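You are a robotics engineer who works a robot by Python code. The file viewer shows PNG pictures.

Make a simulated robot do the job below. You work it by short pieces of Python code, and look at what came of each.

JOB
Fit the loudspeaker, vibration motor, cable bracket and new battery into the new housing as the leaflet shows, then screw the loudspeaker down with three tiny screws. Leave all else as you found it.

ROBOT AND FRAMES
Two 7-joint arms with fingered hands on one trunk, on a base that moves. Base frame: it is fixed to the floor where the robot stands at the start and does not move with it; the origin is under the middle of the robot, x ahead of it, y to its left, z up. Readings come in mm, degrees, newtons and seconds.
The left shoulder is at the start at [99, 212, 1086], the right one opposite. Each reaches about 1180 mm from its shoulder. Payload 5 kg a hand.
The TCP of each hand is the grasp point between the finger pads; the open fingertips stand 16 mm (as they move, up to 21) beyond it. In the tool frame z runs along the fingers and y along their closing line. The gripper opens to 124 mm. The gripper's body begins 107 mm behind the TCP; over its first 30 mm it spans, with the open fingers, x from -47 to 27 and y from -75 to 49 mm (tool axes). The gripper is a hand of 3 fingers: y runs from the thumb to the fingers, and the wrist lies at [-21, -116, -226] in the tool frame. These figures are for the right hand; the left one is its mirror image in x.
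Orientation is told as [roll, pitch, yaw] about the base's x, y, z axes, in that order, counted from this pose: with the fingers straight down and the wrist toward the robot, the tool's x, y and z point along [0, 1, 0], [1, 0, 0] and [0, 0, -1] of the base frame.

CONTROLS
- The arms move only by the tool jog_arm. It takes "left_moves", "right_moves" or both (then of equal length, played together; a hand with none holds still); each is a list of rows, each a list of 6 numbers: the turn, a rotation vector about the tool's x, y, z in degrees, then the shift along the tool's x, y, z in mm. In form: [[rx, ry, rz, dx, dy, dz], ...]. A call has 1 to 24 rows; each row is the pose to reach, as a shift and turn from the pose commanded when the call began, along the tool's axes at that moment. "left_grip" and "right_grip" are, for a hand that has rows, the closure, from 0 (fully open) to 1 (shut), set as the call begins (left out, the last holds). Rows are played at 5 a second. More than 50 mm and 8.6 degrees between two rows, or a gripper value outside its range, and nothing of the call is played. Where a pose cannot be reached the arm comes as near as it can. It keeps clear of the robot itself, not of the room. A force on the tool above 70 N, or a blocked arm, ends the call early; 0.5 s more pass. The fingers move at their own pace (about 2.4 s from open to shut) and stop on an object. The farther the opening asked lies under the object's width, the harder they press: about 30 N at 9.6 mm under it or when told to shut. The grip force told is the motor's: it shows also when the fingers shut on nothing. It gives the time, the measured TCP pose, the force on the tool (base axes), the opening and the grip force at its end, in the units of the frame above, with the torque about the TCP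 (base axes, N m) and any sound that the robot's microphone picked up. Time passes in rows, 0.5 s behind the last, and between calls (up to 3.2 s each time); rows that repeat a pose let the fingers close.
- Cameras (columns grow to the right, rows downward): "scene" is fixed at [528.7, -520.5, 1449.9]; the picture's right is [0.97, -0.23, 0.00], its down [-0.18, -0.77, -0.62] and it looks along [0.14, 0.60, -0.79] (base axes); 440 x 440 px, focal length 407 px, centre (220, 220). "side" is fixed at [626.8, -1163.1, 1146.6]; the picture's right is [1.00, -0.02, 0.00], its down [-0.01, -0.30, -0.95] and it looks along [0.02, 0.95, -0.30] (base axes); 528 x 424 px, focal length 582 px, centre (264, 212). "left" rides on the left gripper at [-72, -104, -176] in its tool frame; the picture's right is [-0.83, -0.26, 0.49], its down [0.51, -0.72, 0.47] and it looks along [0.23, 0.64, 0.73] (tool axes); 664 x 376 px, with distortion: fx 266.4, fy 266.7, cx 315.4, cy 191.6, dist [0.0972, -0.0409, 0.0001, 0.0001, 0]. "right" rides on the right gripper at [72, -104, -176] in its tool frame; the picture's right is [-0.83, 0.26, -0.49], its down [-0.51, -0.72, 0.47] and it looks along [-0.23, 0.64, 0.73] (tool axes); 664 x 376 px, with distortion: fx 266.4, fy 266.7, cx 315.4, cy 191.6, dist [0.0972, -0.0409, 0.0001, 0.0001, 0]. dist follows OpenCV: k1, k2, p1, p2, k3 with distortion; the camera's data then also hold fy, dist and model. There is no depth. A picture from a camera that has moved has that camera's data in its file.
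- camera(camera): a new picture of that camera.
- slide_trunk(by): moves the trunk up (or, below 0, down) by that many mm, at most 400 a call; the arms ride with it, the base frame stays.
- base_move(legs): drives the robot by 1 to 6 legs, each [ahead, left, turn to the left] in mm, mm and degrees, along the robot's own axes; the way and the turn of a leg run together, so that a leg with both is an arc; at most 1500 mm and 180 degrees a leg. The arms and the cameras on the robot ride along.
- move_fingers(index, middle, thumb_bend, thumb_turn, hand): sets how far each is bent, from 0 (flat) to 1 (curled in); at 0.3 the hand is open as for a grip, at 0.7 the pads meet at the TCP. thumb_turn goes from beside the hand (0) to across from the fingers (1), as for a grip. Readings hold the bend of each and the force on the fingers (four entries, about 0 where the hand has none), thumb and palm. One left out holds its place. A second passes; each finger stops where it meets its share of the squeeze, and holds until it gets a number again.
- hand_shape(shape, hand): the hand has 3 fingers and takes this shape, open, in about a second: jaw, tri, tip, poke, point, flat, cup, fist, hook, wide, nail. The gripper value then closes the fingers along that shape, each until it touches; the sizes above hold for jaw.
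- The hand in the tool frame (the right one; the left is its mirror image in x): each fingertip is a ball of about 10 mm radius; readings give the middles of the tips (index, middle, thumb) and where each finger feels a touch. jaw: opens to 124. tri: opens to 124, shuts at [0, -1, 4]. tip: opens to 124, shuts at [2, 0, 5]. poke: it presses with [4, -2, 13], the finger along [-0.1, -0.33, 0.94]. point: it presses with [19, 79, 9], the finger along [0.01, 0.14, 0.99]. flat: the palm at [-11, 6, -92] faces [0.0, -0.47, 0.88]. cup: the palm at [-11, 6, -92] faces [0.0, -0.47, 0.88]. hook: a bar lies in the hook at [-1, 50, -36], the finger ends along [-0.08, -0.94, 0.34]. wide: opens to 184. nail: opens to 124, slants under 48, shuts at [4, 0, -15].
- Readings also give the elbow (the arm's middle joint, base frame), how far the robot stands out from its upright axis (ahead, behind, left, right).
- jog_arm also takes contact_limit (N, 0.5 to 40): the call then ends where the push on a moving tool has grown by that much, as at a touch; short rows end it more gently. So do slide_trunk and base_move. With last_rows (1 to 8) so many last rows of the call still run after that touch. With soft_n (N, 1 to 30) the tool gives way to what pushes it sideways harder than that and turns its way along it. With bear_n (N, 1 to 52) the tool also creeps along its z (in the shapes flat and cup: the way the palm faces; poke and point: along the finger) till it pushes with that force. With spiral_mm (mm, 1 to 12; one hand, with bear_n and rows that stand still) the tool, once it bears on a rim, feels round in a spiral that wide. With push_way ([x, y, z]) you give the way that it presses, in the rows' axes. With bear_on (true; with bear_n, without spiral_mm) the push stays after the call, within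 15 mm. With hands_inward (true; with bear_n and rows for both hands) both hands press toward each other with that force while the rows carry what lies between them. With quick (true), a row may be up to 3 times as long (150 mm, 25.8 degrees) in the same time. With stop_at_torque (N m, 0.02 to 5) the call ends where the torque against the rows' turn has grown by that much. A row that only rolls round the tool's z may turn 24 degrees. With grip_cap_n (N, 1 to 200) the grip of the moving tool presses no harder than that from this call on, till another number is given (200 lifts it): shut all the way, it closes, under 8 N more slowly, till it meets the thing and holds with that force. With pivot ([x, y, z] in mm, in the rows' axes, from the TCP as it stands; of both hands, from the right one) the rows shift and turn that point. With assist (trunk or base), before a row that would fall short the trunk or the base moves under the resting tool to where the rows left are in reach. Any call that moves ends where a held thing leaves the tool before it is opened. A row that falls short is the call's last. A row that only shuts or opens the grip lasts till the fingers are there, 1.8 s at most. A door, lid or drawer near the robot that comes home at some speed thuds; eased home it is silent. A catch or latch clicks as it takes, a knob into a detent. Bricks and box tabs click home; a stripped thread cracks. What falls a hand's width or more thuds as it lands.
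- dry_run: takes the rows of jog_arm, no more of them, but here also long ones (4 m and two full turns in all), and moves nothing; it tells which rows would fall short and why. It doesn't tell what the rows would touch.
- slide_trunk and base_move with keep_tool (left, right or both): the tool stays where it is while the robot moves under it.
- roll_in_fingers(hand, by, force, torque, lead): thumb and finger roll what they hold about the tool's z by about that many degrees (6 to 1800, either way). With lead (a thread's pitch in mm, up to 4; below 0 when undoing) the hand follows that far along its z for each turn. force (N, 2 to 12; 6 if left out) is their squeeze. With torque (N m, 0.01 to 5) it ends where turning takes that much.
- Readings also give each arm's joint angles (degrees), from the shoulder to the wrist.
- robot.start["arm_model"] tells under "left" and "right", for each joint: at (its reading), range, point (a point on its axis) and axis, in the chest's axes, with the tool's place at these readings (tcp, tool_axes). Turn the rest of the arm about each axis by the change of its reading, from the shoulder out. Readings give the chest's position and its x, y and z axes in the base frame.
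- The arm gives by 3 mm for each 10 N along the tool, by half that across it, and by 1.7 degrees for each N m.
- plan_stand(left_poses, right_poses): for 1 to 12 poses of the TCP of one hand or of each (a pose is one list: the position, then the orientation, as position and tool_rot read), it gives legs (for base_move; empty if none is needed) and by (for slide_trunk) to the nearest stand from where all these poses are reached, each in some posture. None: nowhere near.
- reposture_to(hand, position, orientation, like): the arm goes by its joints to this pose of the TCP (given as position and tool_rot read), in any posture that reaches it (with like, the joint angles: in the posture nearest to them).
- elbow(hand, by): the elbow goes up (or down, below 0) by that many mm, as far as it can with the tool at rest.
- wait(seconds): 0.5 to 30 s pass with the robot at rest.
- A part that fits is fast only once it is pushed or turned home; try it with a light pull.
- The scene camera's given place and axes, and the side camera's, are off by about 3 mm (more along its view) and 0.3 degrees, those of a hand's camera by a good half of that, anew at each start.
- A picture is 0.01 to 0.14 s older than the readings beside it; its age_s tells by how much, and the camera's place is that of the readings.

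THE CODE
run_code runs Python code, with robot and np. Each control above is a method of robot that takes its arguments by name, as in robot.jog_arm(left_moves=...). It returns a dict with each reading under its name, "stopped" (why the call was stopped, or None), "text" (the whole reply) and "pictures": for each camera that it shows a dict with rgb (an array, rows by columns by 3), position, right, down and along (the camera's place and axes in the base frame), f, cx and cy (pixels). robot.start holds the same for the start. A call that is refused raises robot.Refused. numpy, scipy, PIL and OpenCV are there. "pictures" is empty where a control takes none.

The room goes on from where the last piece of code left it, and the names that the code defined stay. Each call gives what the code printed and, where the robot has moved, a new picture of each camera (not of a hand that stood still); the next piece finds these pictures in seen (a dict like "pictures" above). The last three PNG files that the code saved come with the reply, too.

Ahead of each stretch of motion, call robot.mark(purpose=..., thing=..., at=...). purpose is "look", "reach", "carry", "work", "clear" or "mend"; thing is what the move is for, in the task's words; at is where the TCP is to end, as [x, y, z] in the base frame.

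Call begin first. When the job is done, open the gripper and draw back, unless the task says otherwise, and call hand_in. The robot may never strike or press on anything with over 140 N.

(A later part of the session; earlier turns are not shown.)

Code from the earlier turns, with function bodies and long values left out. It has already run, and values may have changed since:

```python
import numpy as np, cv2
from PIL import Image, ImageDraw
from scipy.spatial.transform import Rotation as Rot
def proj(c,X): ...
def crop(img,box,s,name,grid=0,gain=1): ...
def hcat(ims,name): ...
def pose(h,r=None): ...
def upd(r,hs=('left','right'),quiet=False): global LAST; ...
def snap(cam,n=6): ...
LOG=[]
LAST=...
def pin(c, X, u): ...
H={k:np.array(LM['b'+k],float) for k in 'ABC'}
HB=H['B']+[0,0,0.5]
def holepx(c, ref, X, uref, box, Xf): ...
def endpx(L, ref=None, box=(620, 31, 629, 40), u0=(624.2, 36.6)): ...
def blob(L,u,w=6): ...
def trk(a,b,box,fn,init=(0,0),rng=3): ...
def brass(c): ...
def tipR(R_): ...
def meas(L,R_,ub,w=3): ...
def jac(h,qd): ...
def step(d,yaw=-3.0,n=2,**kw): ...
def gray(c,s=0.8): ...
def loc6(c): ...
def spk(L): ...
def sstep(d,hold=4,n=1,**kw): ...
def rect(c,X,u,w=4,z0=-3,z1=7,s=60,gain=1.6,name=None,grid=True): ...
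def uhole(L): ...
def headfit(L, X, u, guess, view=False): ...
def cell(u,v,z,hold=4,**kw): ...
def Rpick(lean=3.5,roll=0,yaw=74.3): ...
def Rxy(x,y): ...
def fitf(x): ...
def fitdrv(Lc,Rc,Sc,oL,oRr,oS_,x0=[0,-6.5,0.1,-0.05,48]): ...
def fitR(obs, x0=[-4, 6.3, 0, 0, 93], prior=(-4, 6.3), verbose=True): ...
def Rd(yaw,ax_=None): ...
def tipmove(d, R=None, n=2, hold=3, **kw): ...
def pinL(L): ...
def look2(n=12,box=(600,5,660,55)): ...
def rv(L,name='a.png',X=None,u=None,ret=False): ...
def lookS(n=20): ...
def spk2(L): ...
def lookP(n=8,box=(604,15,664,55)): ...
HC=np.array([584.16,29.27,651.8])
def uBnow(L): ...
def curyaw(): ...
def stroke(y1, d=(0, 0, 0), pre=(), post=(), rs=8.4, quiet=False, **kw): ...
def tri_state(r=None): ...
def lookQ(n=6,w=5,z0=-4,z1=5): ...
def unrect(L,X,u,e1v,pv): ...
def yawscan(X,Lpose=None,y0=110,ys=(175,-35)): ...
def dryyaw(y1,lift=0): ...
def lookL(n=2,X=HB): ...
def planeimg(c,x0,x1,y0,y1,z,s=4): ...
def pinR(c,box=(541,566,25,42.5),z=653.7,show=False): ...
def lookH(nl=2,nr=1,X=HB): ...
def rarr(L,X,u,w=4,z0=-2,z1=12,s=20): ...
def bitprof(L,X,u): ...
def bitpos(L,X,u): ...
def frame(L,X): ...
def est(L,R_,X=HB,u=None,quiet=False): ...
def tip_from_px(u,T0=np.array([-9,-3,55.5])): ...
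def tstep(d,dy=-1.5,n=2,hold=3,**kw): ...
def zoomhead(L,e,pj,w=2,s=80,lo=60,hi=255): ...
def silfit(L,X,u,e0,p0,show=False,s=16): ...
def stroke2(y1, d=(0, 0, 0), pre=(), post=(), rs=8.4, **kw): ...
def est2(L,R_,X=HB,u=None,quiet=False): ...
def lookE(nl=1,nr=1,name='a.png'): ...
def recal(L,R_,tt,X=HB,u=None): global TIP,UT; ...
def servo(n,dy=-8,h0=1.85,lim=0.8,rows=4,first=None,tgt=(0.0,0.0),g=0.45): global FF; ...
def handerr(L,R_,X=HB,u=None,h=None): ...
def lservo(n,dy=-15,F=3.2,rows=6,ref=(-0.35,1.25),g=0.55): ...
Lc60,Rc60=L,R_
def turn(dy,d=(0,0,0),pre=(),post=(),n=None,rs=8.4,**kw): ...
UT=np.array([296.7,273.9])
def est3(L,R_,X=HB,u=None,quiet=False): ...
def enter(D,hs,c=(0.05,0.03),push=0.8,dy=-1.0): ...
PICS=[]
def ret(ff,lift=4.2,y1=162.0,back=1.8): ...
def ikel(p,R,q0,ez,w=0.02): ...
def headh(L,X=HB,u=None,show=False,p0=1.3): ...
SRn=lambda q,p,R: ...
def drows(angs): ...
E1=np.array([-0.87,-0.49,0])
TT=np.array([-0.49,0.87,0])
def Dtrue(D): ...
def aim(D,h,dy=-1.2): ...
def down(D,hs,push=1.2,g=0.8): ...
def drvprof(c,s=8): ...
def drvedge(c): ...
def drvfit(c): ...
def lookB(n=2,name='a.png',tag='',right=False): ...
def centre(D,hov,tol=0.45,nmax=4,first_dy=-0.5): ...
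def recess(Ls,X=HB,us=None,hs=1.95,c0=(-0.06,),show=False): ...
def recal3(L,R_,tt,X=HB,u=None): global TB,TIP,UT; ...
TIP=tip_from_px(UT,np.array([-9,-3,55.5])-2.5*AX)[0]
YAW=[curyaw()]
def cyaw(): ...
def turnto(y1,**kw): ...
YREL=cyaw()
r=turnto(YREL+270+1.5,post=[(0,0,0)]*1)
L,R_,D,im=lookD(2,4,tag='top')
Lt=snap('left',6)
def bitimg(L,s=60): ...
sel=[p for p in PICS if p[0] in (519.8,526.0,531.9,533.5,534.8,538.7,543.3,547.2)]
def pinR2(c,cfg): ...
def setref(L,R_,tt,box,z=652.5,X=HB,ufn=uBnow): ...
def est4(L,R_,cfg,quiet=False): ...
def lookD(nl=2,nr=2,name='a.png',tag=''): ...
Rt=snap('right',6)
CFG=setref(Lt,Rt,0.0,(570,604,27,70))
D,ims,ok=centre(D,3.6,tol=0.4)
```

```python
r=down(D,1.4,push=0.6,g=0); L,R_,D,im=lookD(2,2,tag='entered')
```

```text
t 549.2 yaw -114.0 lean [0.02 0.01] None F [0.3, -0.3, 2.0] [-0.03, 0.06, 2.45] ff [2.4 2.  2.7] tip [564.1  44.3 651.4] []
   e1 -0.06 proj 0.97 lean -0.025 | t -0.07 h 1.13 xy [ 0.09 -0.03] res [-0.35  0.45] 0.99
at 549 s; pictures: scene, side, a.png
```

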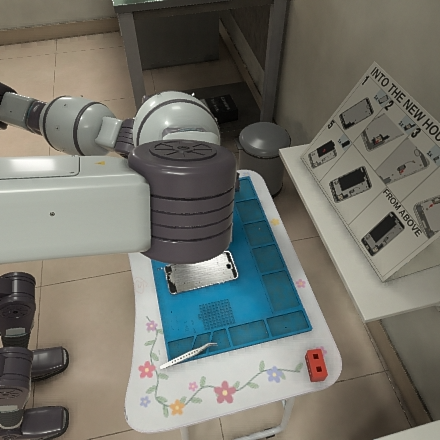

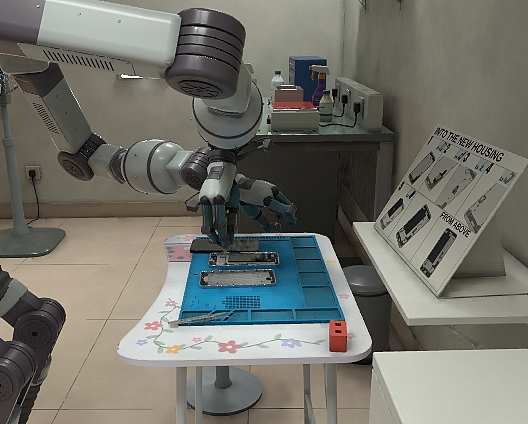

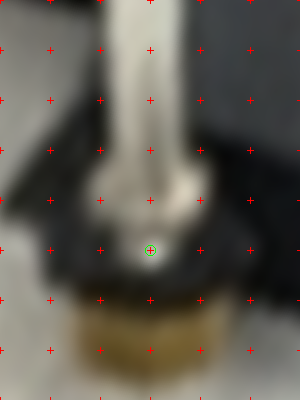

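```python
print(headh(L,p0=1.2))
r=turnto(111,d=(0,0.3,0),bear_n=2.2); L=snap('left',3); R_=snap('right',1); PICS.append((LAST['t'],'half',L,R_,None,None)); print(headh(L,p0=1.2),np.round(bitpos(L,HB,uBnow(L)),2),r['right_ft_torque'],r['right_fingertips']); im1=rect(L,HB,uBnow(L),w=3,z0=-3,z1=5,s=50,gain=1.9); tri_state()
e,pj,ln=bitpos(L,HB,uBnow(L))
if abs(e+0.08)<0.3 and pj<1.3:
    r=turnto(-24,d=(0.8,-0.6,0),post=[(0,0,0)],bear_n=2.2); L=snap('left',3); R_=snap('right',1); PICS.append((LAST['t'],'end',L,R_,None,None)); print(headh(L,p0=1.2),np.round(bitpos(L,HB,uBnow(L)),2),r['right_ft_torque'],r['right_fingertips']); tri_state()
hcat([im1,rect(L,HB,uBnow(L),w=3,z0=-3,z1=5,s=50,gain=1.9)],'a.png')
```

```text
[ 1.64  1.16 -2.72  4.36  3.88]
t 553.1 yaw 111.1 lean [-0.02 -0.03] None F [0.6, 0.0, 2.3] None ff [2.5 2.3 2.9] tip [562.8  45.6 652.7] []
[ 1.33  1.17 -2.66  3.98  3.83] [-0.18  1.07  0.02] [0.0, 0.01, -0.05] [[2.9, 13.5, 4.8], [-15.8, 4.6, 0.6], [0.6, -10.8, 2.7]]
centre [-3.8  1.7] gaps im,mt,ti [106. 123. 131.] ff [2.5 2.3 2.9] normal [-0.19 -0.07  0.98]
t 557.2 yaw -24.0 lean [0.   0.04] None F [0.2, -0.6, 2.7] None ff [2.5 2.2 2.9] tip [564.5  45.5 651.3] []
[ 1.33  1.11 -2.65  3.98  3.76] [-0.21  0.92 -0.02] [-0.01, -0.02, 0.02] [[2.9, 13.5, 4.8], [-15.8, 4.6, 0.6], [0.6, -10.8, 2.7]]
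centre [-3.7  1.7] gaps im,mt,ti [106. 123. 131.] ff [2.5 2.2 2.9] normal [-0.19 -0.07  0.98]
at 557 s; pictures: scene, right, side, a.png
```

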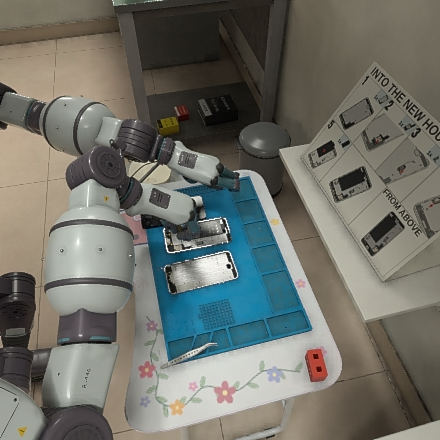

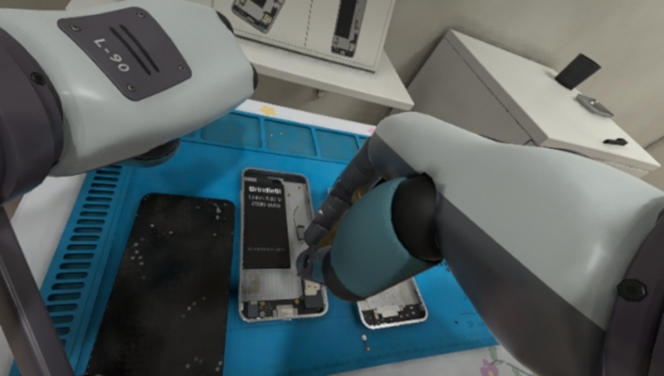

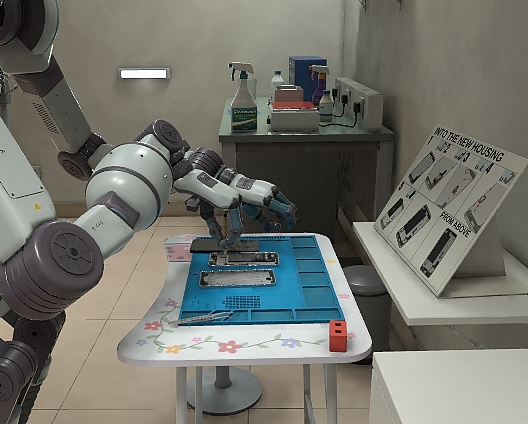

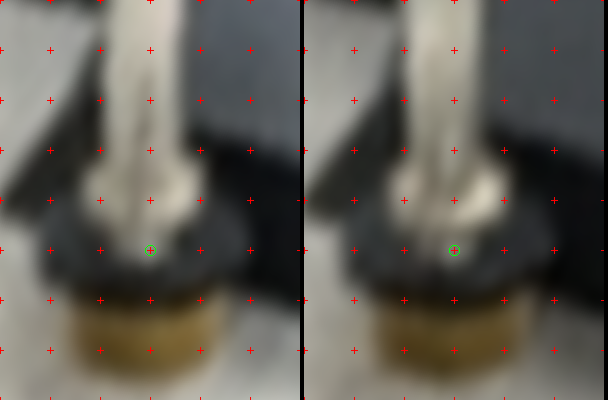

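```python
AX=np.array([-0.17,-0.01,0.985]); AX/=np.linalg.norm(AX)
def back(y1,ff=(0,0),lift=5.2,hump=1.5):
    p,R0_=pose('right'); tot=y1-cyaw(); n=21; ff=np.array([ff[0],ff[1],0.]); z=np.array([0,0,1.])
    a=R0_@AX; E=np.cross(a,[0,0,-1.])*0.7
    seq=[(0,0,0.65*lift*z),(0,0,lift*z)]+[(tot*k/n,k/n,(lift+hump*np.sin(np.pi*k/n)**0.5)*z+ff*k/n) for k in range(1,n)]+[(tot,1,lift*z+ff)]*2
    rows=[]
    for an,f,d in seq:
        Q=R0_.T@Rot.from_rotvec([0,0,np.radians(an)]).as_matrix()@Rot.from_rotvec(E*f).as_matrix()@R0_; rv=Rot.from_matrix(Q).as_rotvec(degrees=True)
        if an>90 and rv@(R0_.T@z)<0: rv=rv*(1-360/np.linalg.norm(rv))
        rows.append([float(x) for x in np.r_[rv,R0_.T@d]])
    r=robot.jog_arm(right_moves=rows,pivot=[float(x) for x in TIP],quick=True); upd(r,('right',),quiet=True); YAW[0]=y1
    p,R=pose('right'); print('BACK t',r['t'],'yaw %.1f'%cyaw(),'lean',(R@AX)[:2].round(3),r['stopped'],'ff',np.array(r['right_finger forces'])[[0,1,4]],'tip',(p+R@TIP).round(1),'elbow',r['right_elbow'],[l for l in r['text'].split('\n') if 'short' in l or 'sound' in l]); return r
YREL=cyaw(); print(YREL,(pose('right')[1]@AX).round(3))
r=back(YREL+271.0,ff=(-0.8,0.3)); L,R_,D,im=lookD(4,2); print(headh(L,p0=1.2),recess([L],hs=1.65)); tri_state()
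```

```text
-24.253129497645457 [ 0.03 -0.01 -1.  ]
BACK t 562.3 yaw 247.1 lean [-0.01 -0.01] None ff [2.2 1.8 2.4] tip [563.3  45.8 656.3] elbow [554.1, -224.3, 1106.4] []
   e1 -0.88 proj 2.92 lean 0.024 | t 0.46 h 3.87 xy [0.54 0.83] res [ 0.33 -0.39] 0.99
[ 1.97  1.12 -2.7   4.67  3.82] (np.float64(42.3), 0.11)
centre [-3.5  2.5] gaps im,mt,ti [105. 122. 133.] ff [2.2 1.8 2.4] normal [-0.1  -0.08  0.99]
at 562 s; pictures: scene, right, side, a.png
```

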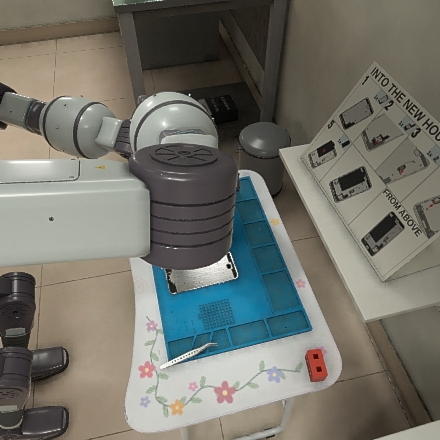

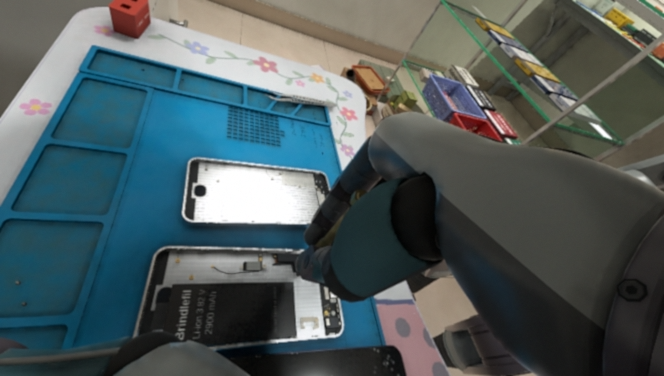

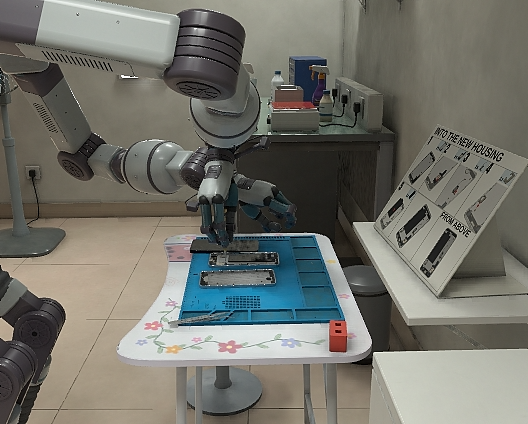

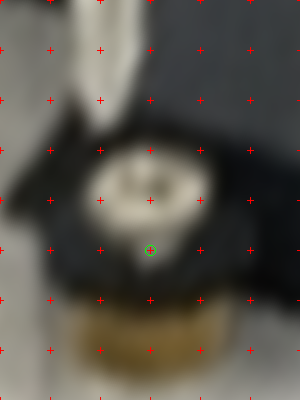

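```python
AX=np.array([-0.158,-0.025,0.987]); AX/=np.linalg.norm(AX)
def engaged(L,ears,X=None,ufn=None,c=-0.08):
    X=CFG['X'] if X is None else X; e,pj,ln=bitpos(L,X,(ufn or CFG['ufn'])(L)); return abs(e-c)<0.24 and -0.62<pj-ears<0.15
def seat(D,ears):
    hs=(ears-0.25)/0.82; D,ims,ok=centre(D,hs+2.1,tol=0.42)
    if not ok: hcat(ims,'a.png'); return False,D
    r=down(D,hs,push=0.7,g=0); L,R_,D,im=lookD(2,1,name=None,tag='entered'); ims.append(im); hcat(ims,'a.png')
    return engaged(L,ears) and LAST['right_mean force'][2]>0.3,D
def drive(ears,y1=-24,F=2.0,ffs=((0,0.3,0),(0.8,-0.6,0)),**kw):
    ym=(cyaw()+y1)/2; ims=[]
    for k,(y,ff) in enumerate(zip((ym,y1),ffs)):
        r=turnto(y,d=ff,post=[(0,0,0)]*k,bear_n=F,**kw); L=snap('left',2); u=CFG['ufn'](L); PICS.append((LAST['t'],'stroke',L,None,None,None)); ims.append(rect(L,CFG['X'],u,w=3,z0=-3,z1=5,s=50,gain=1.9))
        print('   ',headh(L,CFG['X'],u,p0=ears),np.round(bitpos(L,CFG['X'],u),2),r['right_ft_torque'],r['right_fingertips'][:2]); ok=engaged(L,ears-0.08*(k+1))
        if not ok or r['stopped']: break
    hcat(ims,'b.png'); return ok
ok,D=seat(D,1.12); print(ok,cyaw())
if ok: print(drive(1.1)); tri_state()
```

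```text
t 563.0 yaw -113.5 lean [0.01 0.  ] None F [0.3, 0.1, 0.1] [-0.01, 0.23, -0.49] ff [2.2 1.7 2.5] tip [562.1  44.4 653.8] []
   e1 -0.53 proj 2.72 lean 0.031 | t -0.50 h 2.97 xy [ 0.7  -0.17] res [ 0.43 -0.52] 0.99
   true [ 0.7  -0.17  2.97]
t 563.7 yaw -114.1 lean [ 0.01 -0.  ] None F [0.7, 0.9, 0.0] [0.11, -0.18, -0.48] ff [2.3 1.7 2.5] tip [561.9  45.  653.6] []
   e1 -0.35 proj 3.02 lean 0.030 | t 1.09 h 4.44 xy [-0.24  1.12] res [ 0.2  -0.26] 0.99
   true [-0.24  1.12  4.44]
t 564.4 yaw -114.6 lean [ 0.01 -0.  ] None F [-0.3, -0.9, -1.1] [0.29, -0.14, 0.07] ff [2.3 1.8 2.6] tip [563.2  44.3 653.2] []
   e1 -0.38 proj 2.67 lean 0.031 | t -0.38 h 2.99 xy [ 0.52 -0.14] res [ 0.36 -0.45] 0.99
   true [ 0.52 -0.14  2.99]
t 565.1 yaw -115.1 lean [ 0.01 -0.  ] None F [0.0, 1.2, -0.4] [-0.09, -0.32, -0.28] ff [2.3 1.9 2.4] tip [563.3  44.3 653.1] []
   e1 -0.41 proj 2.47 lean 0.030 | t -0.33 h 2.78 xy [ 0.52 -0.08] res [ 0.44 -0.57] 0.99
   true [ 0.52 -0.08  2.78]
False 244.92785909786755
at 565 s; pictures: scene, side, a.png
```

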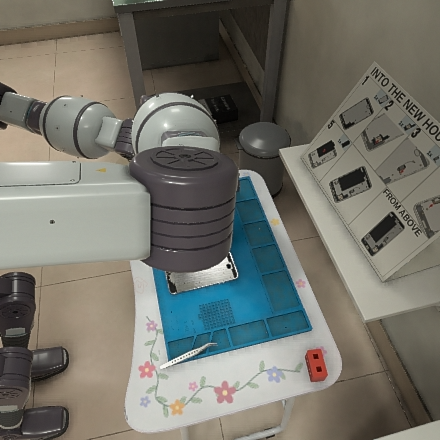

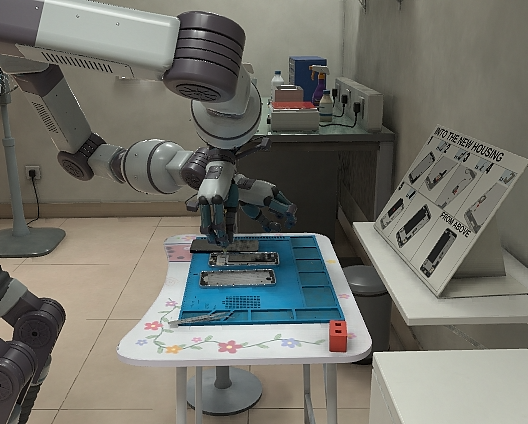

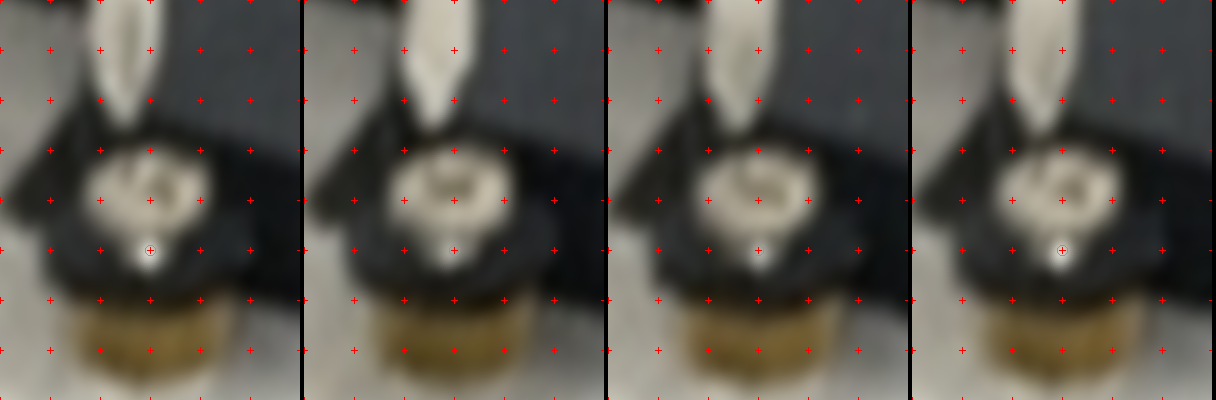

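```python
def seat(D,ears,tol=0.55):
    hs=(ears-0.25)/0.82; D,ims,ok=centre(D,hs+2.0,tol=tol)
    if not ok: hcat(ims,'a.png'); return False,D
    r=down(D,hs,push=0.7,g=0.4); L,R_,D,im=lookD(2,1,name=None,tag='entered'); ims.append(im); hcat(ims,'a.png')
    return engaged(L,ears) and LAST['right_mean force'][2]>0.3,D
ok,D=seat(D,1.12); print(ok,cyaw())
if ok: print(drive(1.1)); tri_state()
```

```text
t 566.4 yaw -115.1 lean [ 0.01 -0.  ] None F [0.2, 0.0, 2.3] [-0.25, -0.15, 1.47] ff [2.2 1.8 2.6] tip [561.6  44.7 651.1] []
   e1 -0.01 proj 1.02 lean 0.043 | t 0.40 h 1.52 xy [-0.2   0.35] res [ 0.39 -0.5 ] 0.99
True 244.92556176207688
t 570.4 yaw 110.3 lean [-0.   -0.01] None F [0.5, 0.5, 0.4] None ff [2.6 2.5 2.7] tip [562.2  45.3 651.6] []
    [ 1.23  1.09 -2.64  3.87  3.73] [-0.04  0.92  0.05] [-0.02, -0.03, 0.01] [[2.9, 13.5, 4.8], [-15.3, 5.0, 1.3]]
t 574.1 yaw -23.9 lean [-0.01  0.01] None F [0.2, 0.1, 2.5] None ff [2.4 2.1 2.9] tip [564.8  44.7 651.3] []
    [ 1.24  0.97 -2.6   3.83  3.56] [-0.19  0.87 -0.  ] [-0.02, 0.0, 0.02] [[2.9, 13.5, 4.8], [-15.3, 5.0, 1.3]]
True
centre [-3.7  2.4] gaps im,mt,ti [108. 121. 131.] ff [2.4 2.1 2.9] normal [-0.16 -0.07  0.99]
at 574 s; pictures: scene, right, side, a.png, b.png
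```

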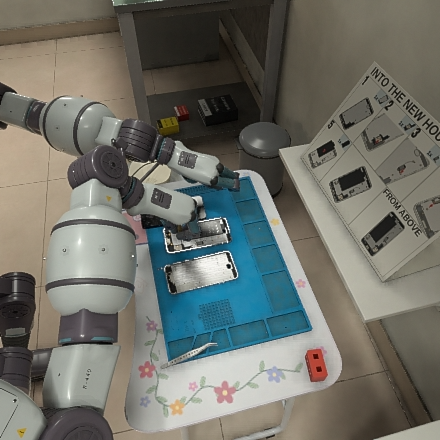

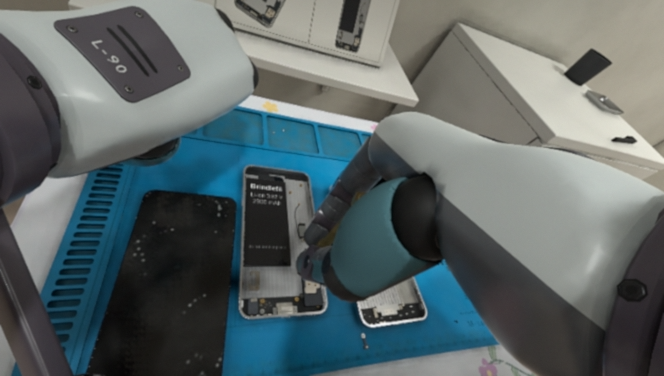

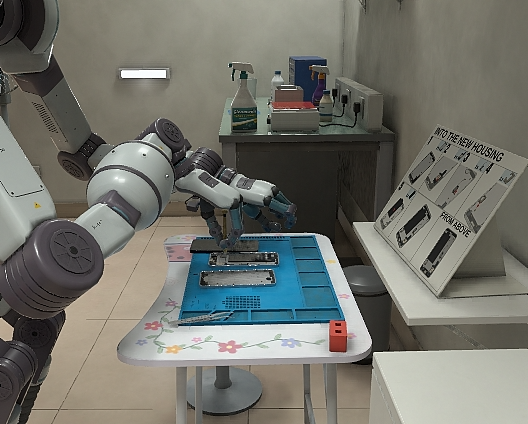

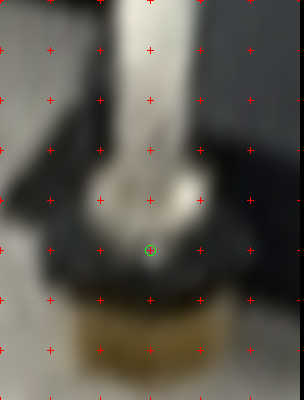

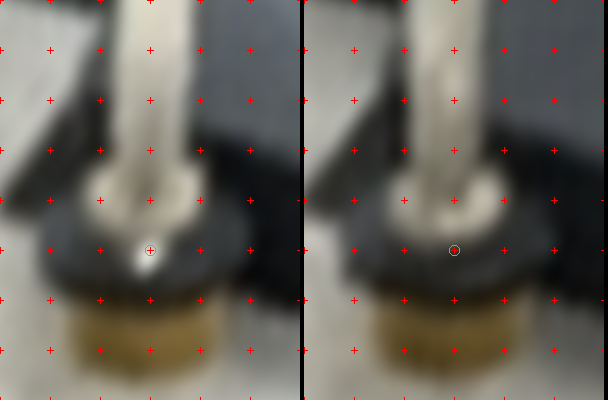

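```python
YREL=cyaw(); r=back(YREL+271.0,ff=(-1.3,-0.3),lift=5.0); L,R_,D,im=lookD(8,4); print(headh(L,p0=1.0)); 
Lp=pinL(L); print(H,HC); uC=proj(Lp,HC); print(uC,spk2(L))
hcat([rect(L,HC,uC,w=6,z0=-5,z1=6,s=60,gain=2.0),Image.fromarray(np.clip(planeimg(pinR2(R_,CFG)[0],574,594,20,40,651.8,33)*1.3,0,255).astype(np.uint8)[::-1])],'b.png')
```

```text
BACK t 579.4 yaw 247.3 lean [ 0.01 -0.  ] None ff [2.3 1.6 2.5] tip [562.1  42.5 653.4] elbow [549.8, -225.5, 1105.3] []
   e1 0.85 proj 2.97 lean 0.032 | t 0.20 h 3.75 xy [-0.84 -0.25] res [ 0.2  -0.24] 0.99
[ 1.81  0.97 -2.69  4.51  3.67]
{'A': array([540.77,  45.06, 651.3 ]), 'B': array([561.62,  45.42, 651.3 ]), 'C': array([584.16,  29.27, 651.3 ])} [584.16  29.27 651.8 ]
[570.9   42.67] (array([-0.2 ,  0.19]), array([-4.68,  2.36]), array([-0.83,  0.47]))
at 579 s; pictures: scene, right, side, a.png, b.png
```

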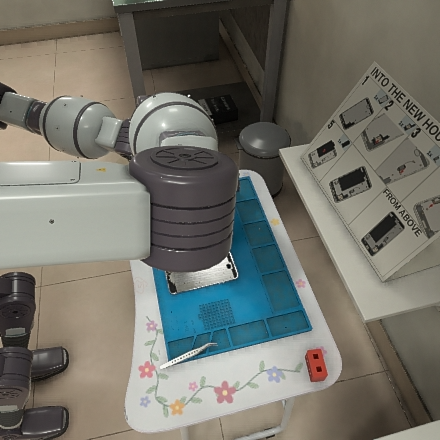

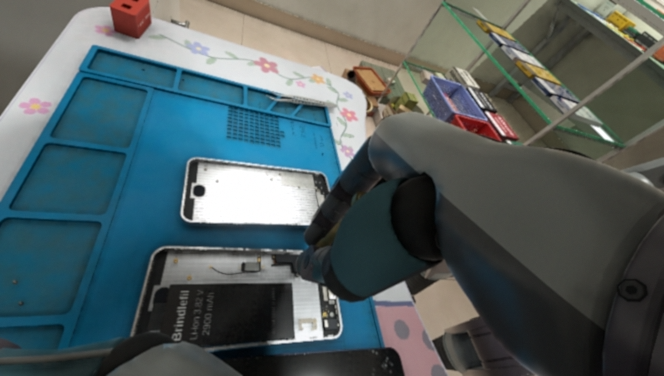

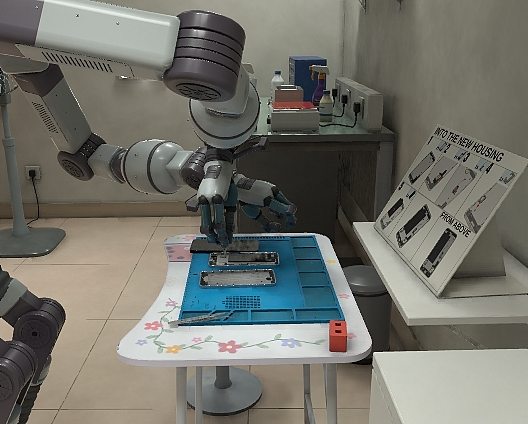

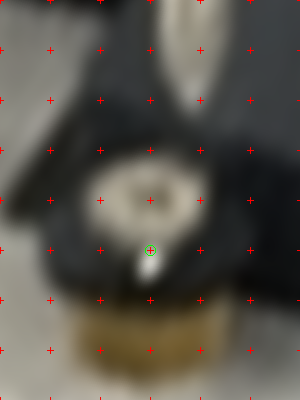

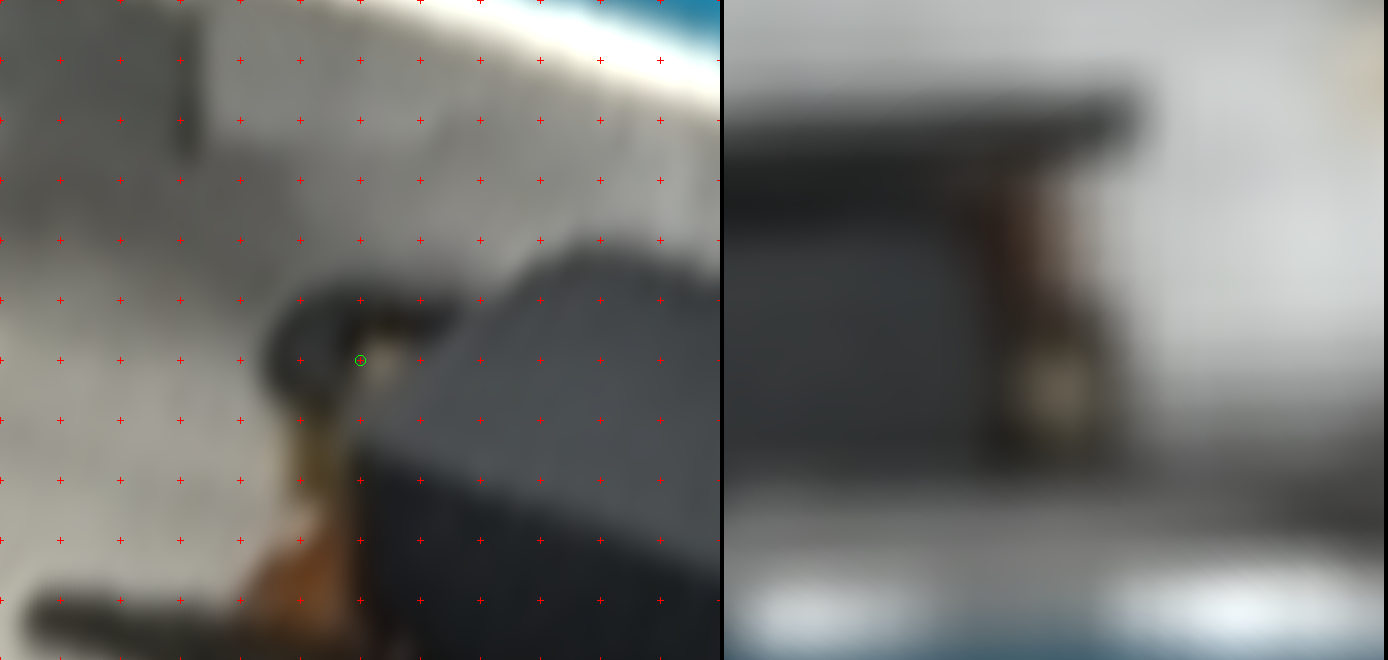

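```python
def cycle(D,ears,ff=(-0.8,-0.2),**kw):
    ok,D=seat(D,ears); print('seated',ok,round(cyaw(),1))
    if not ok: return False,D
    ok=drive(ears,**kw); print('driven',ok)
    if not ok: return False,D
    r=back(cyaw()+271.0,ff=ff,lift=5.0); L,R_,D,im=lookD(4,2,name='c.png'); print('HEIGHT',headh(L,CFG['X'],CFG['ufn'](L),p0=ears-0.1)); tri_state(); return True,D
ok,D=cycle(D,0.97)
```

```text
t 580.0 yaw -113.3 lean [0.01 0.  ] None F [0.0, 0.2, -0.2] [0.04, 0.16, -0.34] ff [2.3 1.8 2.5] tip [561.9  43.5 653.7] []
   e1 0.22 proj 3.07 lean 0.031 | t -0.50 h 3.39 xy [ 0.06 -0.55] res [ 0.29 -0.35] 0.99
   true [ 0.06 -0.55  3.39]
t 580.7 yaw -113.8 lean [ 0.01 -0.  ] None F [0.2, -0.1, -0.4] [0.21, -0.41, 0.17] ff [2.3 1.7 2.5] tip [561.8  43.5 653.7] []
   e1 0.27 proj 3.17 lean 0.033 | t -0.52 h 3.50 xy [ 0.03 -0.58] res [ 0.23 -0.28] 0.99
   true [ 0.03 -0.58  3.5 ]
t 581.4 yaw -114.3 lean [ 0.01 -0.  ] None F [0.0, -0.2, -0.6] [0.15, -0.04, -1.08] ff [2.3 1.6 2.5] tip [563.1  44.8 653.3] []
   e1 -0.31 proj 1.62 lean 0.021 | t 0.15 h 2.08 xy [0.19 0.29] res [ 0.13 -0.16] 0.99
   true [0.19 0.29 2.08]
t 582.7 yaw -114.3 lean [ 0.01 -0.  ] None F [0.6, 0.4, 1.5] [0.13, 0.01, 1.15] ff [2.3 1.8 2.6] tip [563.7  45.  651.1] []
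   e1 -0.71 proj 0.52 lean 0.029 | t 0.27 h 0.82 xy [0.48 0.59] res [ 0.29 -0.36] 0.99
seated False 245.7
at 583 s; pictures: scene, side, a.png
```

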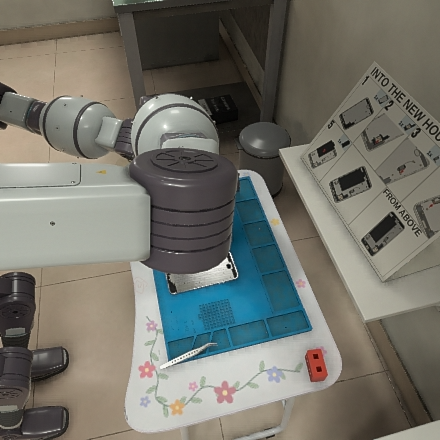

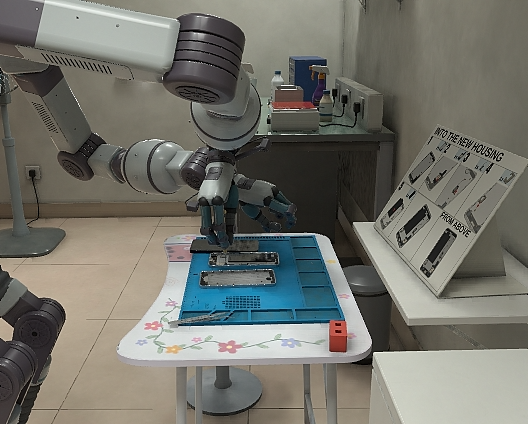

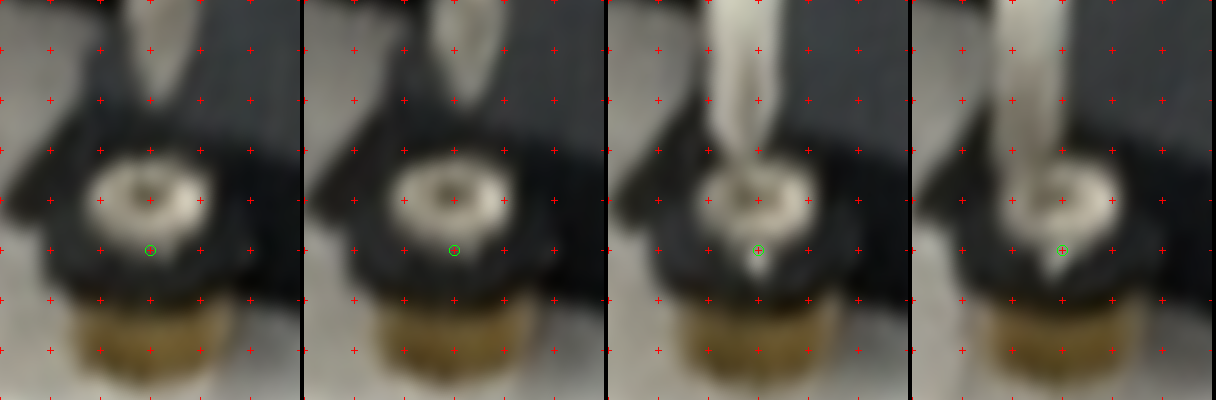

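```python
r=turn(-1.0,d=0.75*E1+np.array([0,0,-0.1]),n=2,post=[(0,0,0)]*2); L,R_,D,im=lookD(3,1,tag='eased'); rect(L,HB,uBnow(L),w=3,z0=-3,z1=5,s=80,gain=2.2,name='a.png'); print(engaged(L,0.97))
```

```text
t 583.9 yaw -115.3 lean [ 0.01 -0.  ] None F [0.2, -0.1, 0.8] [-0.22, 0.47, 0.41] ff [2.3 1.8 2.5] tip [560.2  44.9 650.3] []
   e1 -0.20 proj 1.12 lean 0.053 | t 0.22 h 1.52 xy [0.06 0.29] res [ 0.6  -0.77] 0.99
True
at 586 s; pictures: scene, side, a.png
```

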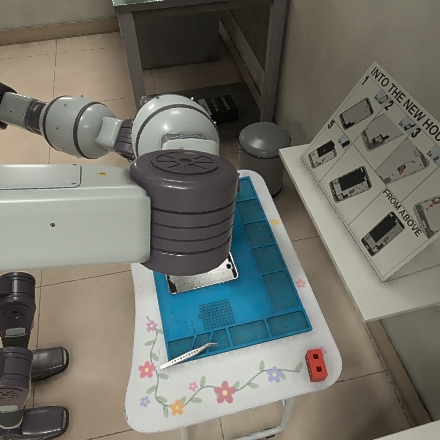

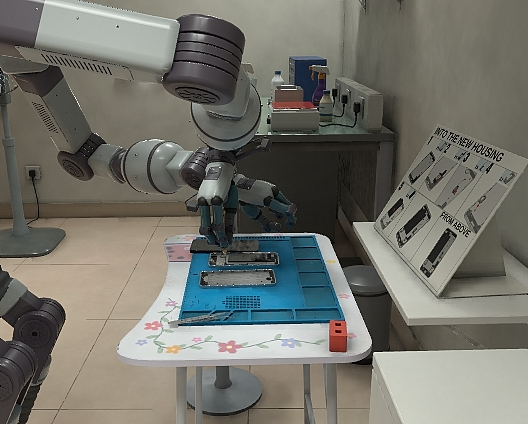

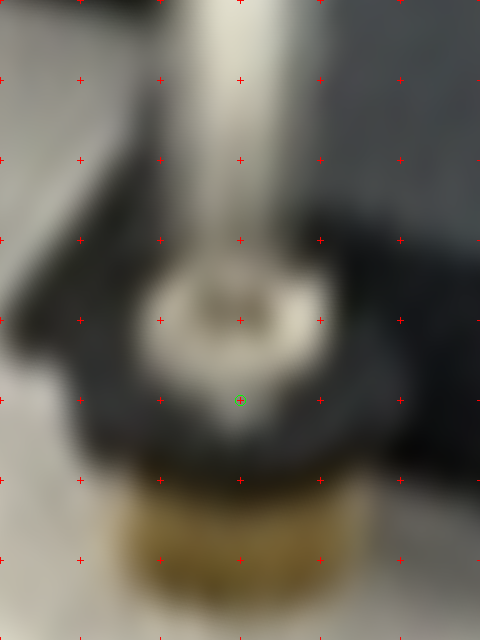

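```python
for p in PICS:
    if p[3] is not None and p[0]>525:
        al,e=drvedge(p[3]); m1=(al>3)&(al<7); m2=(al>14)&(al<25); print(p[0],p[1],drvfit(p[3]),e[m1].mean().round(2),e[m2].mean().round(2))
sel=[p for p in PICS if p[0] in (547.9,565.1,580.7)]
hcat([crop(p[3]['rgb'],(285,215,355,290),7,None,10,2.2) for p in sel],'a.png')
for l in LOG[-22:]: print(l['t'],l['right_fingertips'],l['right_touch'])
```

```text
525.3  (np.float64(8.7), array([ 1.37,  0.02, -1.17]), np.float64(0.13)) 1.71 0.9
526.0  (np.float64(10.0), array([ 1.35,  0.04, -1.21]), np.float64(0.15)) 1.7 0.91
527.3 entered (np.float64(9.6), array([ 1.32,  0.02, -1.2 ]), np.float64(0.16)) 1.74 0.84
528.7 swept (np.float64(9.2), array([ 1.35,  0.03, -1.21]), np.float64(0.12)) 1.72 0.88
530.3  (np.float64(9.3), array([ 1.35,  0.03, -1.19]), np.float64(0.11)) 1.64 0.89
531.2  (np.float64(9.0), array([ 1.24,  0.03, -1.22]), np.float64(0.12)) 1.57 0.78
531.9  (np.float64(10.1), array([ 1.29,  0.03, -1.19]), np.float64(0.13)) 1.57 0.86
532.6  (np.float64(9.8), array([ 1.24,  0.04, -1.2 ]), np.float64(0.09)) 1.45 0.81
533.5  (np.float64(9.7), array([ 1.28,  0.03, -1.16]), np.float64(0.13)) 1.57 0.84
534.8 entered (np.float64(8.6), array([ 1.14,  0.01, -1.17]), np.float64(0.11)) 1.55 0.59
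538.7 end (np.float64(10.1), array([ 1.51,  0.07, -1.25]), np.float64(0.2)) 1.51 1.2
543.3 mid (np.float64(9.0), array([ 1.72,  0.06, -1.22]), np.float64(0.09)) 1.73 1.39
547.2 top (np.float64(8.1), array([ 1.64,  0.04, -1.22]), np.float64(0.15)) 1.86 1.24
547.9  (np.float64(8.2), array([ 1.68,  0.05, -1.2 ]), np.float64(0.17)) 1.78 1.31
549.2 entered (np.float64(8.3), array([ 1.97,  0.04, -1.25]), np.float64(0.24)) 2.32 1.52
553.1 half (np.float64(10.1), array([ 1.34,  0.03, -1.19]), np.float64(0.18)) 1.78 0.85
557.2 end (np.float64(10.2), array([ 1.57,  0.05, -1.22]), np.float64(0.17)) 1.72 1.17
562.3  (np.float64(7.5), array([ 1.76,  0.06, -1.27]), np.float64(0.23)) 1.86 1.46
563.0  (np.float64(8.4), array([ 1.62,  0.03, -1.24]), np.float64(0.13)) 2.02 1.14
563.7  (np.float64(8.1), array([ 1.55,  0.05, -1.29]), np.float64(0.31)) 1.8 1.16
564.4  (np.float64(8.1), array([ 1.51,  0.03, -1.28]), np.float64(0.23)) 2.01 1.03
565.1  (np.float64(8.7), array([ 1.53,  0.04, -1.28]), np.float64(0.22)) 1.96 1.09
566.4 entered (np.float64(7.5), array([ 1.68, -0.  , -1.29]), np.float64(0.28)) 2.48 1.06
579.4  (np.float64(8.2), array([ 1.27,  0.02, -1.32]), np.float64(0.23)) 1.95 0.74
580.0  (np.float64(8.5), array([ 1.38,  0.01, -1.3 ]), np.float64(0.21)) 2.05 0.78
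580.7  (np.float64(8.0), array([ 1.29,  0.02, -1.36]), np.float64(0.3)) 2.07 0.75
581.4  (np.float64(8.2), array([ 1.21,  0.02, -1.29]), np.float64(0.18)) 1.85 0.67
582.7 entered (np.float64(9.5), array([ 0.89, -0.03, -1.28]), np.float64(0.36)) 1.92 0.21
583.9 eased (np.float64(8.7), array([ 0.77, -0.04, -1.18]), np.float64(0.32)) 1.71 0.03
534.8 [[2.9, 13.5, 4.8], [-16.0, 5.9, 1.9], [0.6, -10.8, 2.7]] [[-2.3, 6.6, 3.4], [-7.8, 4.0, 3.4], [-2.8, -1.4, 3.3]]
538.7 [[2.9, 13.5, 4.8], [-15.9, 5.0, 1.0], [0.6, -10.8, 2.7]] [[-1.4, 5.6, 4.7], [-7.6, 3.4, 4.1], [-1.6, -2.1, 2.7]]
543.3 [[2.9, 13.5, 4.8], [-16.8, 4.8, 1.9], [0.6, -10.8, 2.7]] [[-0.9, 6.3, 4.1], [-7.3, 4.0, 2.8], [-2.1, -1.4, 2.5]]
547.2 [[2.9, 13.5, 4.8], [-16.8, 4.8, 1.9], [0.6, -10.8, 2.7]] [[-1.4, 5.8, 3.8], [-8.0, 3.5, 2.3], [-2.4, -1.9, 3.1]]
547.9 [[2.9, 13.5, 4.8], [-16.8, 4.8, 1.9], [0.6, -10.8, 2.7]] [[-1.3, 5.7, 4.5], [-7.9, 4.3, 3.0], [-2.3, -1.4, 2.3]]
549.2 [[2.9, 13.5, 4.8], [-15.8, 4.6, 0.6], [0.6, -10.8, 2.7]] [[-1.0, 5.8, 4.7], [-8.1, 3.6, 3.0], [-1.7, -2.0, 3.1]]
553.1 [[2.9, 13.5, 4.8], [-15.8, 4.6, 0.6], [0.6, -10.8, 2.7]] [[-2.1, 5.3, 4.4], [-7.5, 4.1, 3.4], [-2.5, -2.3, 3.1]]
557.2 [[2.9, 13.5, 4.8], [-15.8, 4.6, 0.6], [0.6, -10.8, 2.7]] [[-1.3, 5.2, 4.0], [-8.1, 3.5, 2.7], [-2.3, -2.7, 3.0]]
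562.3 [[2.9, 13.5, 4.8], [-15.7, 5.7, 2.4], [0.6, -10.8, 2.7]] [[-0.1, 6.1, 4.3], [-8.3, 4.3, 3.4], [-1.6, -1.9, 2.8]]
563.0 [[2.9, 13.5, 4.8], [-15.7, 5.7, 2.4], [0.6, -10.8, 2.7]] [[-0.6, 5.6, 3.6], [-8.0, 3.3, 3.1], [-2.2, -1.4, 3.0]]
563.7 [[2.9, 13.5, 4.8], [-15.7, 5.7, 2.4], [0.6, -10.8, 2.7]] [[-1.9, 6.0, 3.3], [-8.8, 4.0, 3.3], [-2.1, -2.0, 2.9]]
564.4 [[2.9, 13.5, 4.8], [-15.7, 5.7, 2.4], [0.6, -10.8, 2.7]] [[-0.9, 5.3, 3.9], [-7.2, 3.9, 2.8], [-1.6, -1.0, 3.4]]
565.1 [[2.9, 13.5, 4.8], [-15.7, 5.7, 2.4], [0.6, -10.8, 2.7]] [[-0.8, 5.5, 4.0], [-7.8, 3.9, 2.6], [-2.4, -2.3, 2.3]]
566.4 [[2.9, 13.5, 4.8], [-15.7, 5.7, 2.4], [0.6, -10.8, 2.7]] [[-1.1, 6.1, 3.8], [-8.0, 3.6, 2.4], [-2.0, -1.7, 2.8]]
570.4 [[2.9, 13.5, 4.8], [-15.3, 5.0, 1.3], [0.6, -10.8, 2.7]] [[-1.0, 6.5, 3.4], [-8.2, 2.9, 5.0], [-1.8, -2.1, 2.9]]
574.1 [[2.9, 13.5, 4.8], [-15.3, 5.0, 1.3], [0.6, -10.8, 2.7]] [[-1.0, 6.0, 4.1], [-8.3, 4.5, 3.0], [-1.8, -1.7, 3.2]]
579.4 [[2.9, 13.5, 4.8], [-17.1, 5.2, 1.7], [-0.8, -10.9, 3.1]] [[-0.9, 6.9, 3.9], [-8.9, 4.2, 3.0], [-2.1, -2.5, 3.8]]
580.0 [[2.9, 13.5, 4.8], [-17.1, 5.2, 1.7], [-0.8, -10.9, 3.1]] [[-1.4, 5.8, 3.7], [-8.4, 3.9, 3.1], [-2.1, -1.6, 2.8]]
580.7 [[2.9, 13.5, 4.8], [-17.1, 5.2, 1.7], [-0.8, -10.9, 3.1]] [[-0.4, 6.5, 3.9], [-7.9, 4.3, 3.1], [-2.8, -1.6, 2.3]]
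581.4 [[2.9, 13.5, 4.8], [-17.1, 5.2, 1.7], [-0.8, -10.9, 3.1]] [[-0.8, 6.0, 3.7], [-7.8, 3.8, 3.2], [-1.9, -2.0, 2.9]]
582.7 [[2.9, 13.5, 4.8], [-17.1, 5.2, 1.7], [1.2, -10.5, 2.6]] [[-1.2, 5.5, 3.6], [-7.9, 3.7, 3.0], [-1.9, -2.2, 3.8]]
583.9 [[2.9, 13.5, 4.8], [-17.1, 5.2, 1.7], [1.2, -10.5, 2.6]] [[-1.2, 6.6, 4.0], [-8.3, 4.2, 1.3], [-2.1, -1.8, 2.5]]
at 586 s; pictures: a.png
```

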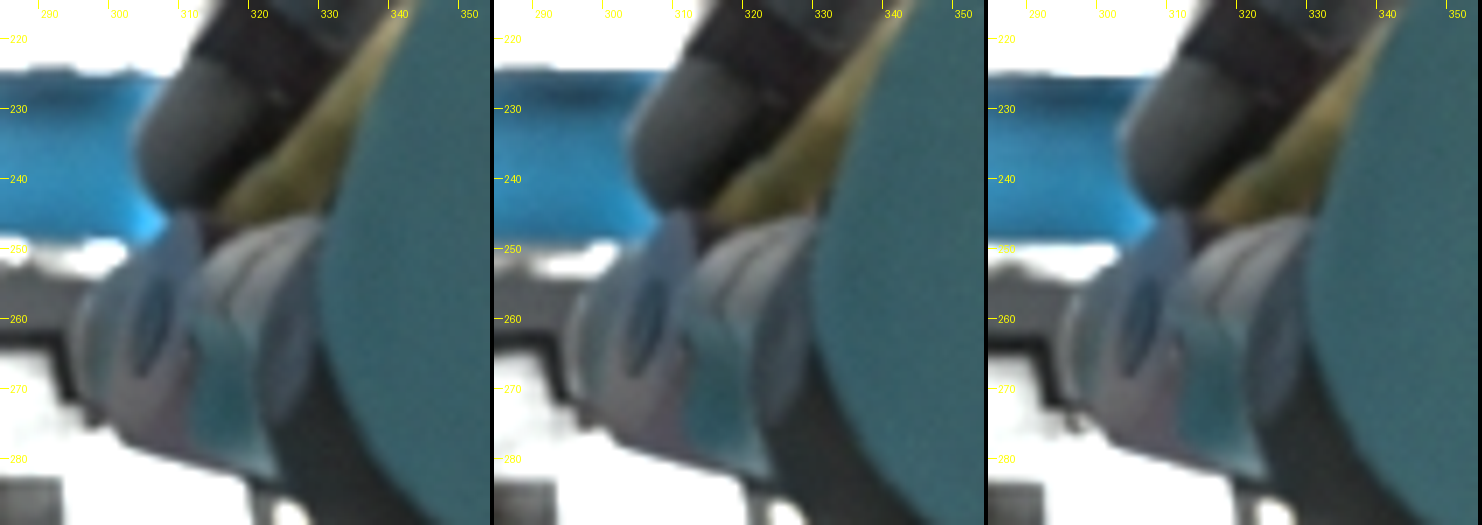

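```python
def m2of(R_):
    al,e=drvedge(R_); return float(np.median(e[(al>14)&(al<25)])*0.5+e[(al>14)&(al<25)].mean()*0.5)
CFG['m2']=1.42; CFG['k2']=1.2
_est4=est4
def est4(L,R_,cfg,quiet=False):
    D=_est4(L,R_,cfg,True); X=cfg['X']; e1,t,se=frame(L,X); ce=np.sqrt(1-se*se); m=m2of(R_); D=D+(t+np.array([0,0,se/ce]))*cfg['k2']*(m-cfg['m2'])
    if not quiet: print('   e1 %.2f proj %.2f | t %.2f h %.2f xy'%(D@e1,ce*D[2]-se*(D@t),D@t,D[2]),D[:2].round(2),'m2 %.2f'%m)
    return D
def covered(L,X,u,ears,c=-0.08):
    # brightness step at the head's far rim along the bit's line: a seated bit hides it
    I,a,b=rarr(L,X,u,w=2,z0=-1,z1=4,s=20); g=I[...,0][:,abs(a-c)<0.3].mean(1); f=lambda lo,hi:g[(b>ears+lo)&(b<ears+hi)].mean()
    return round(f(0.0,0.35)/f(-0.6,-0.3),2),round(f(0.55,0.85)/f(1.2,1.8),2)
for p in PICS:
    if p[1] in('entered','eased','behind','end','half','stroke'): print(p[0],p[1],covered(p[2],HB,uBnow(p[2]),1.4 if p[0]<545 else 1.2 if p[0]<558 else 1.05), est4(p[2],p[3],CFG,True)@TT if p[3] is not None and p[1] in('entered','eased') and p[0]>545 else '')
robot.mark(purpose='mend',thing='bit (back into the first screw)',at=[566,45,706])
r=turn(0.5,pre=[(0,0,1.5),(0,0,2.7)],d=0.7*TT,n=1,post=[(0,0,0)]*2); L,R_,D,im=lookD(2,6)
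```

```text
511.8 behind (np.float32(0.78), np.float32(1.09)) 
521.1 entered (np.float32(1.12), np.float32(0.96)) 
527.3 entered (np.float32(0.86), np.float32(0.98)) 
534.8 entered (np.float32(0.85), np.float32(0.94)) 
538.7 end (np.float32(0.75), np.float32(0.9)) 
549.2 entered (np.float32(0.89), np.float32(0.88)) 0.11786462870402198
553.1 half (np.float32(0.94), np.float32(0.98)) 
557.2 end (np.float32(0.82), np.float32(0.96)) 
566.4 entered (np.float32(0.89), np.float32(0.88)) -0.04868039748066725
570.4 stroke (np.float32(0.85), np.float32(0.88)) 
574.1 stroke (np.float32(0.71), np.float32(0.85)) 
582.7 entered (np.float32(0.77), np.float32(1.07)) -1.1341993311333143
583.9 eased (np.float32(0.76), np.float32(0.97)) -1.4831086907479865
t 588.2 yaw -114.7 lean [ 0.01 -0.  ] None F [0.7, -0.2, -0.5] [0.25, -0.07, -0.14] ff [2.3 1.9 2.6] tip [562.   44.8 654.3] []
   e1 -0.15 proj 2.02 | t -0.01 h 2.45 xy [0.14 0.07] m2 0.70
at 588 s; pictures: scene, side, a.png
```

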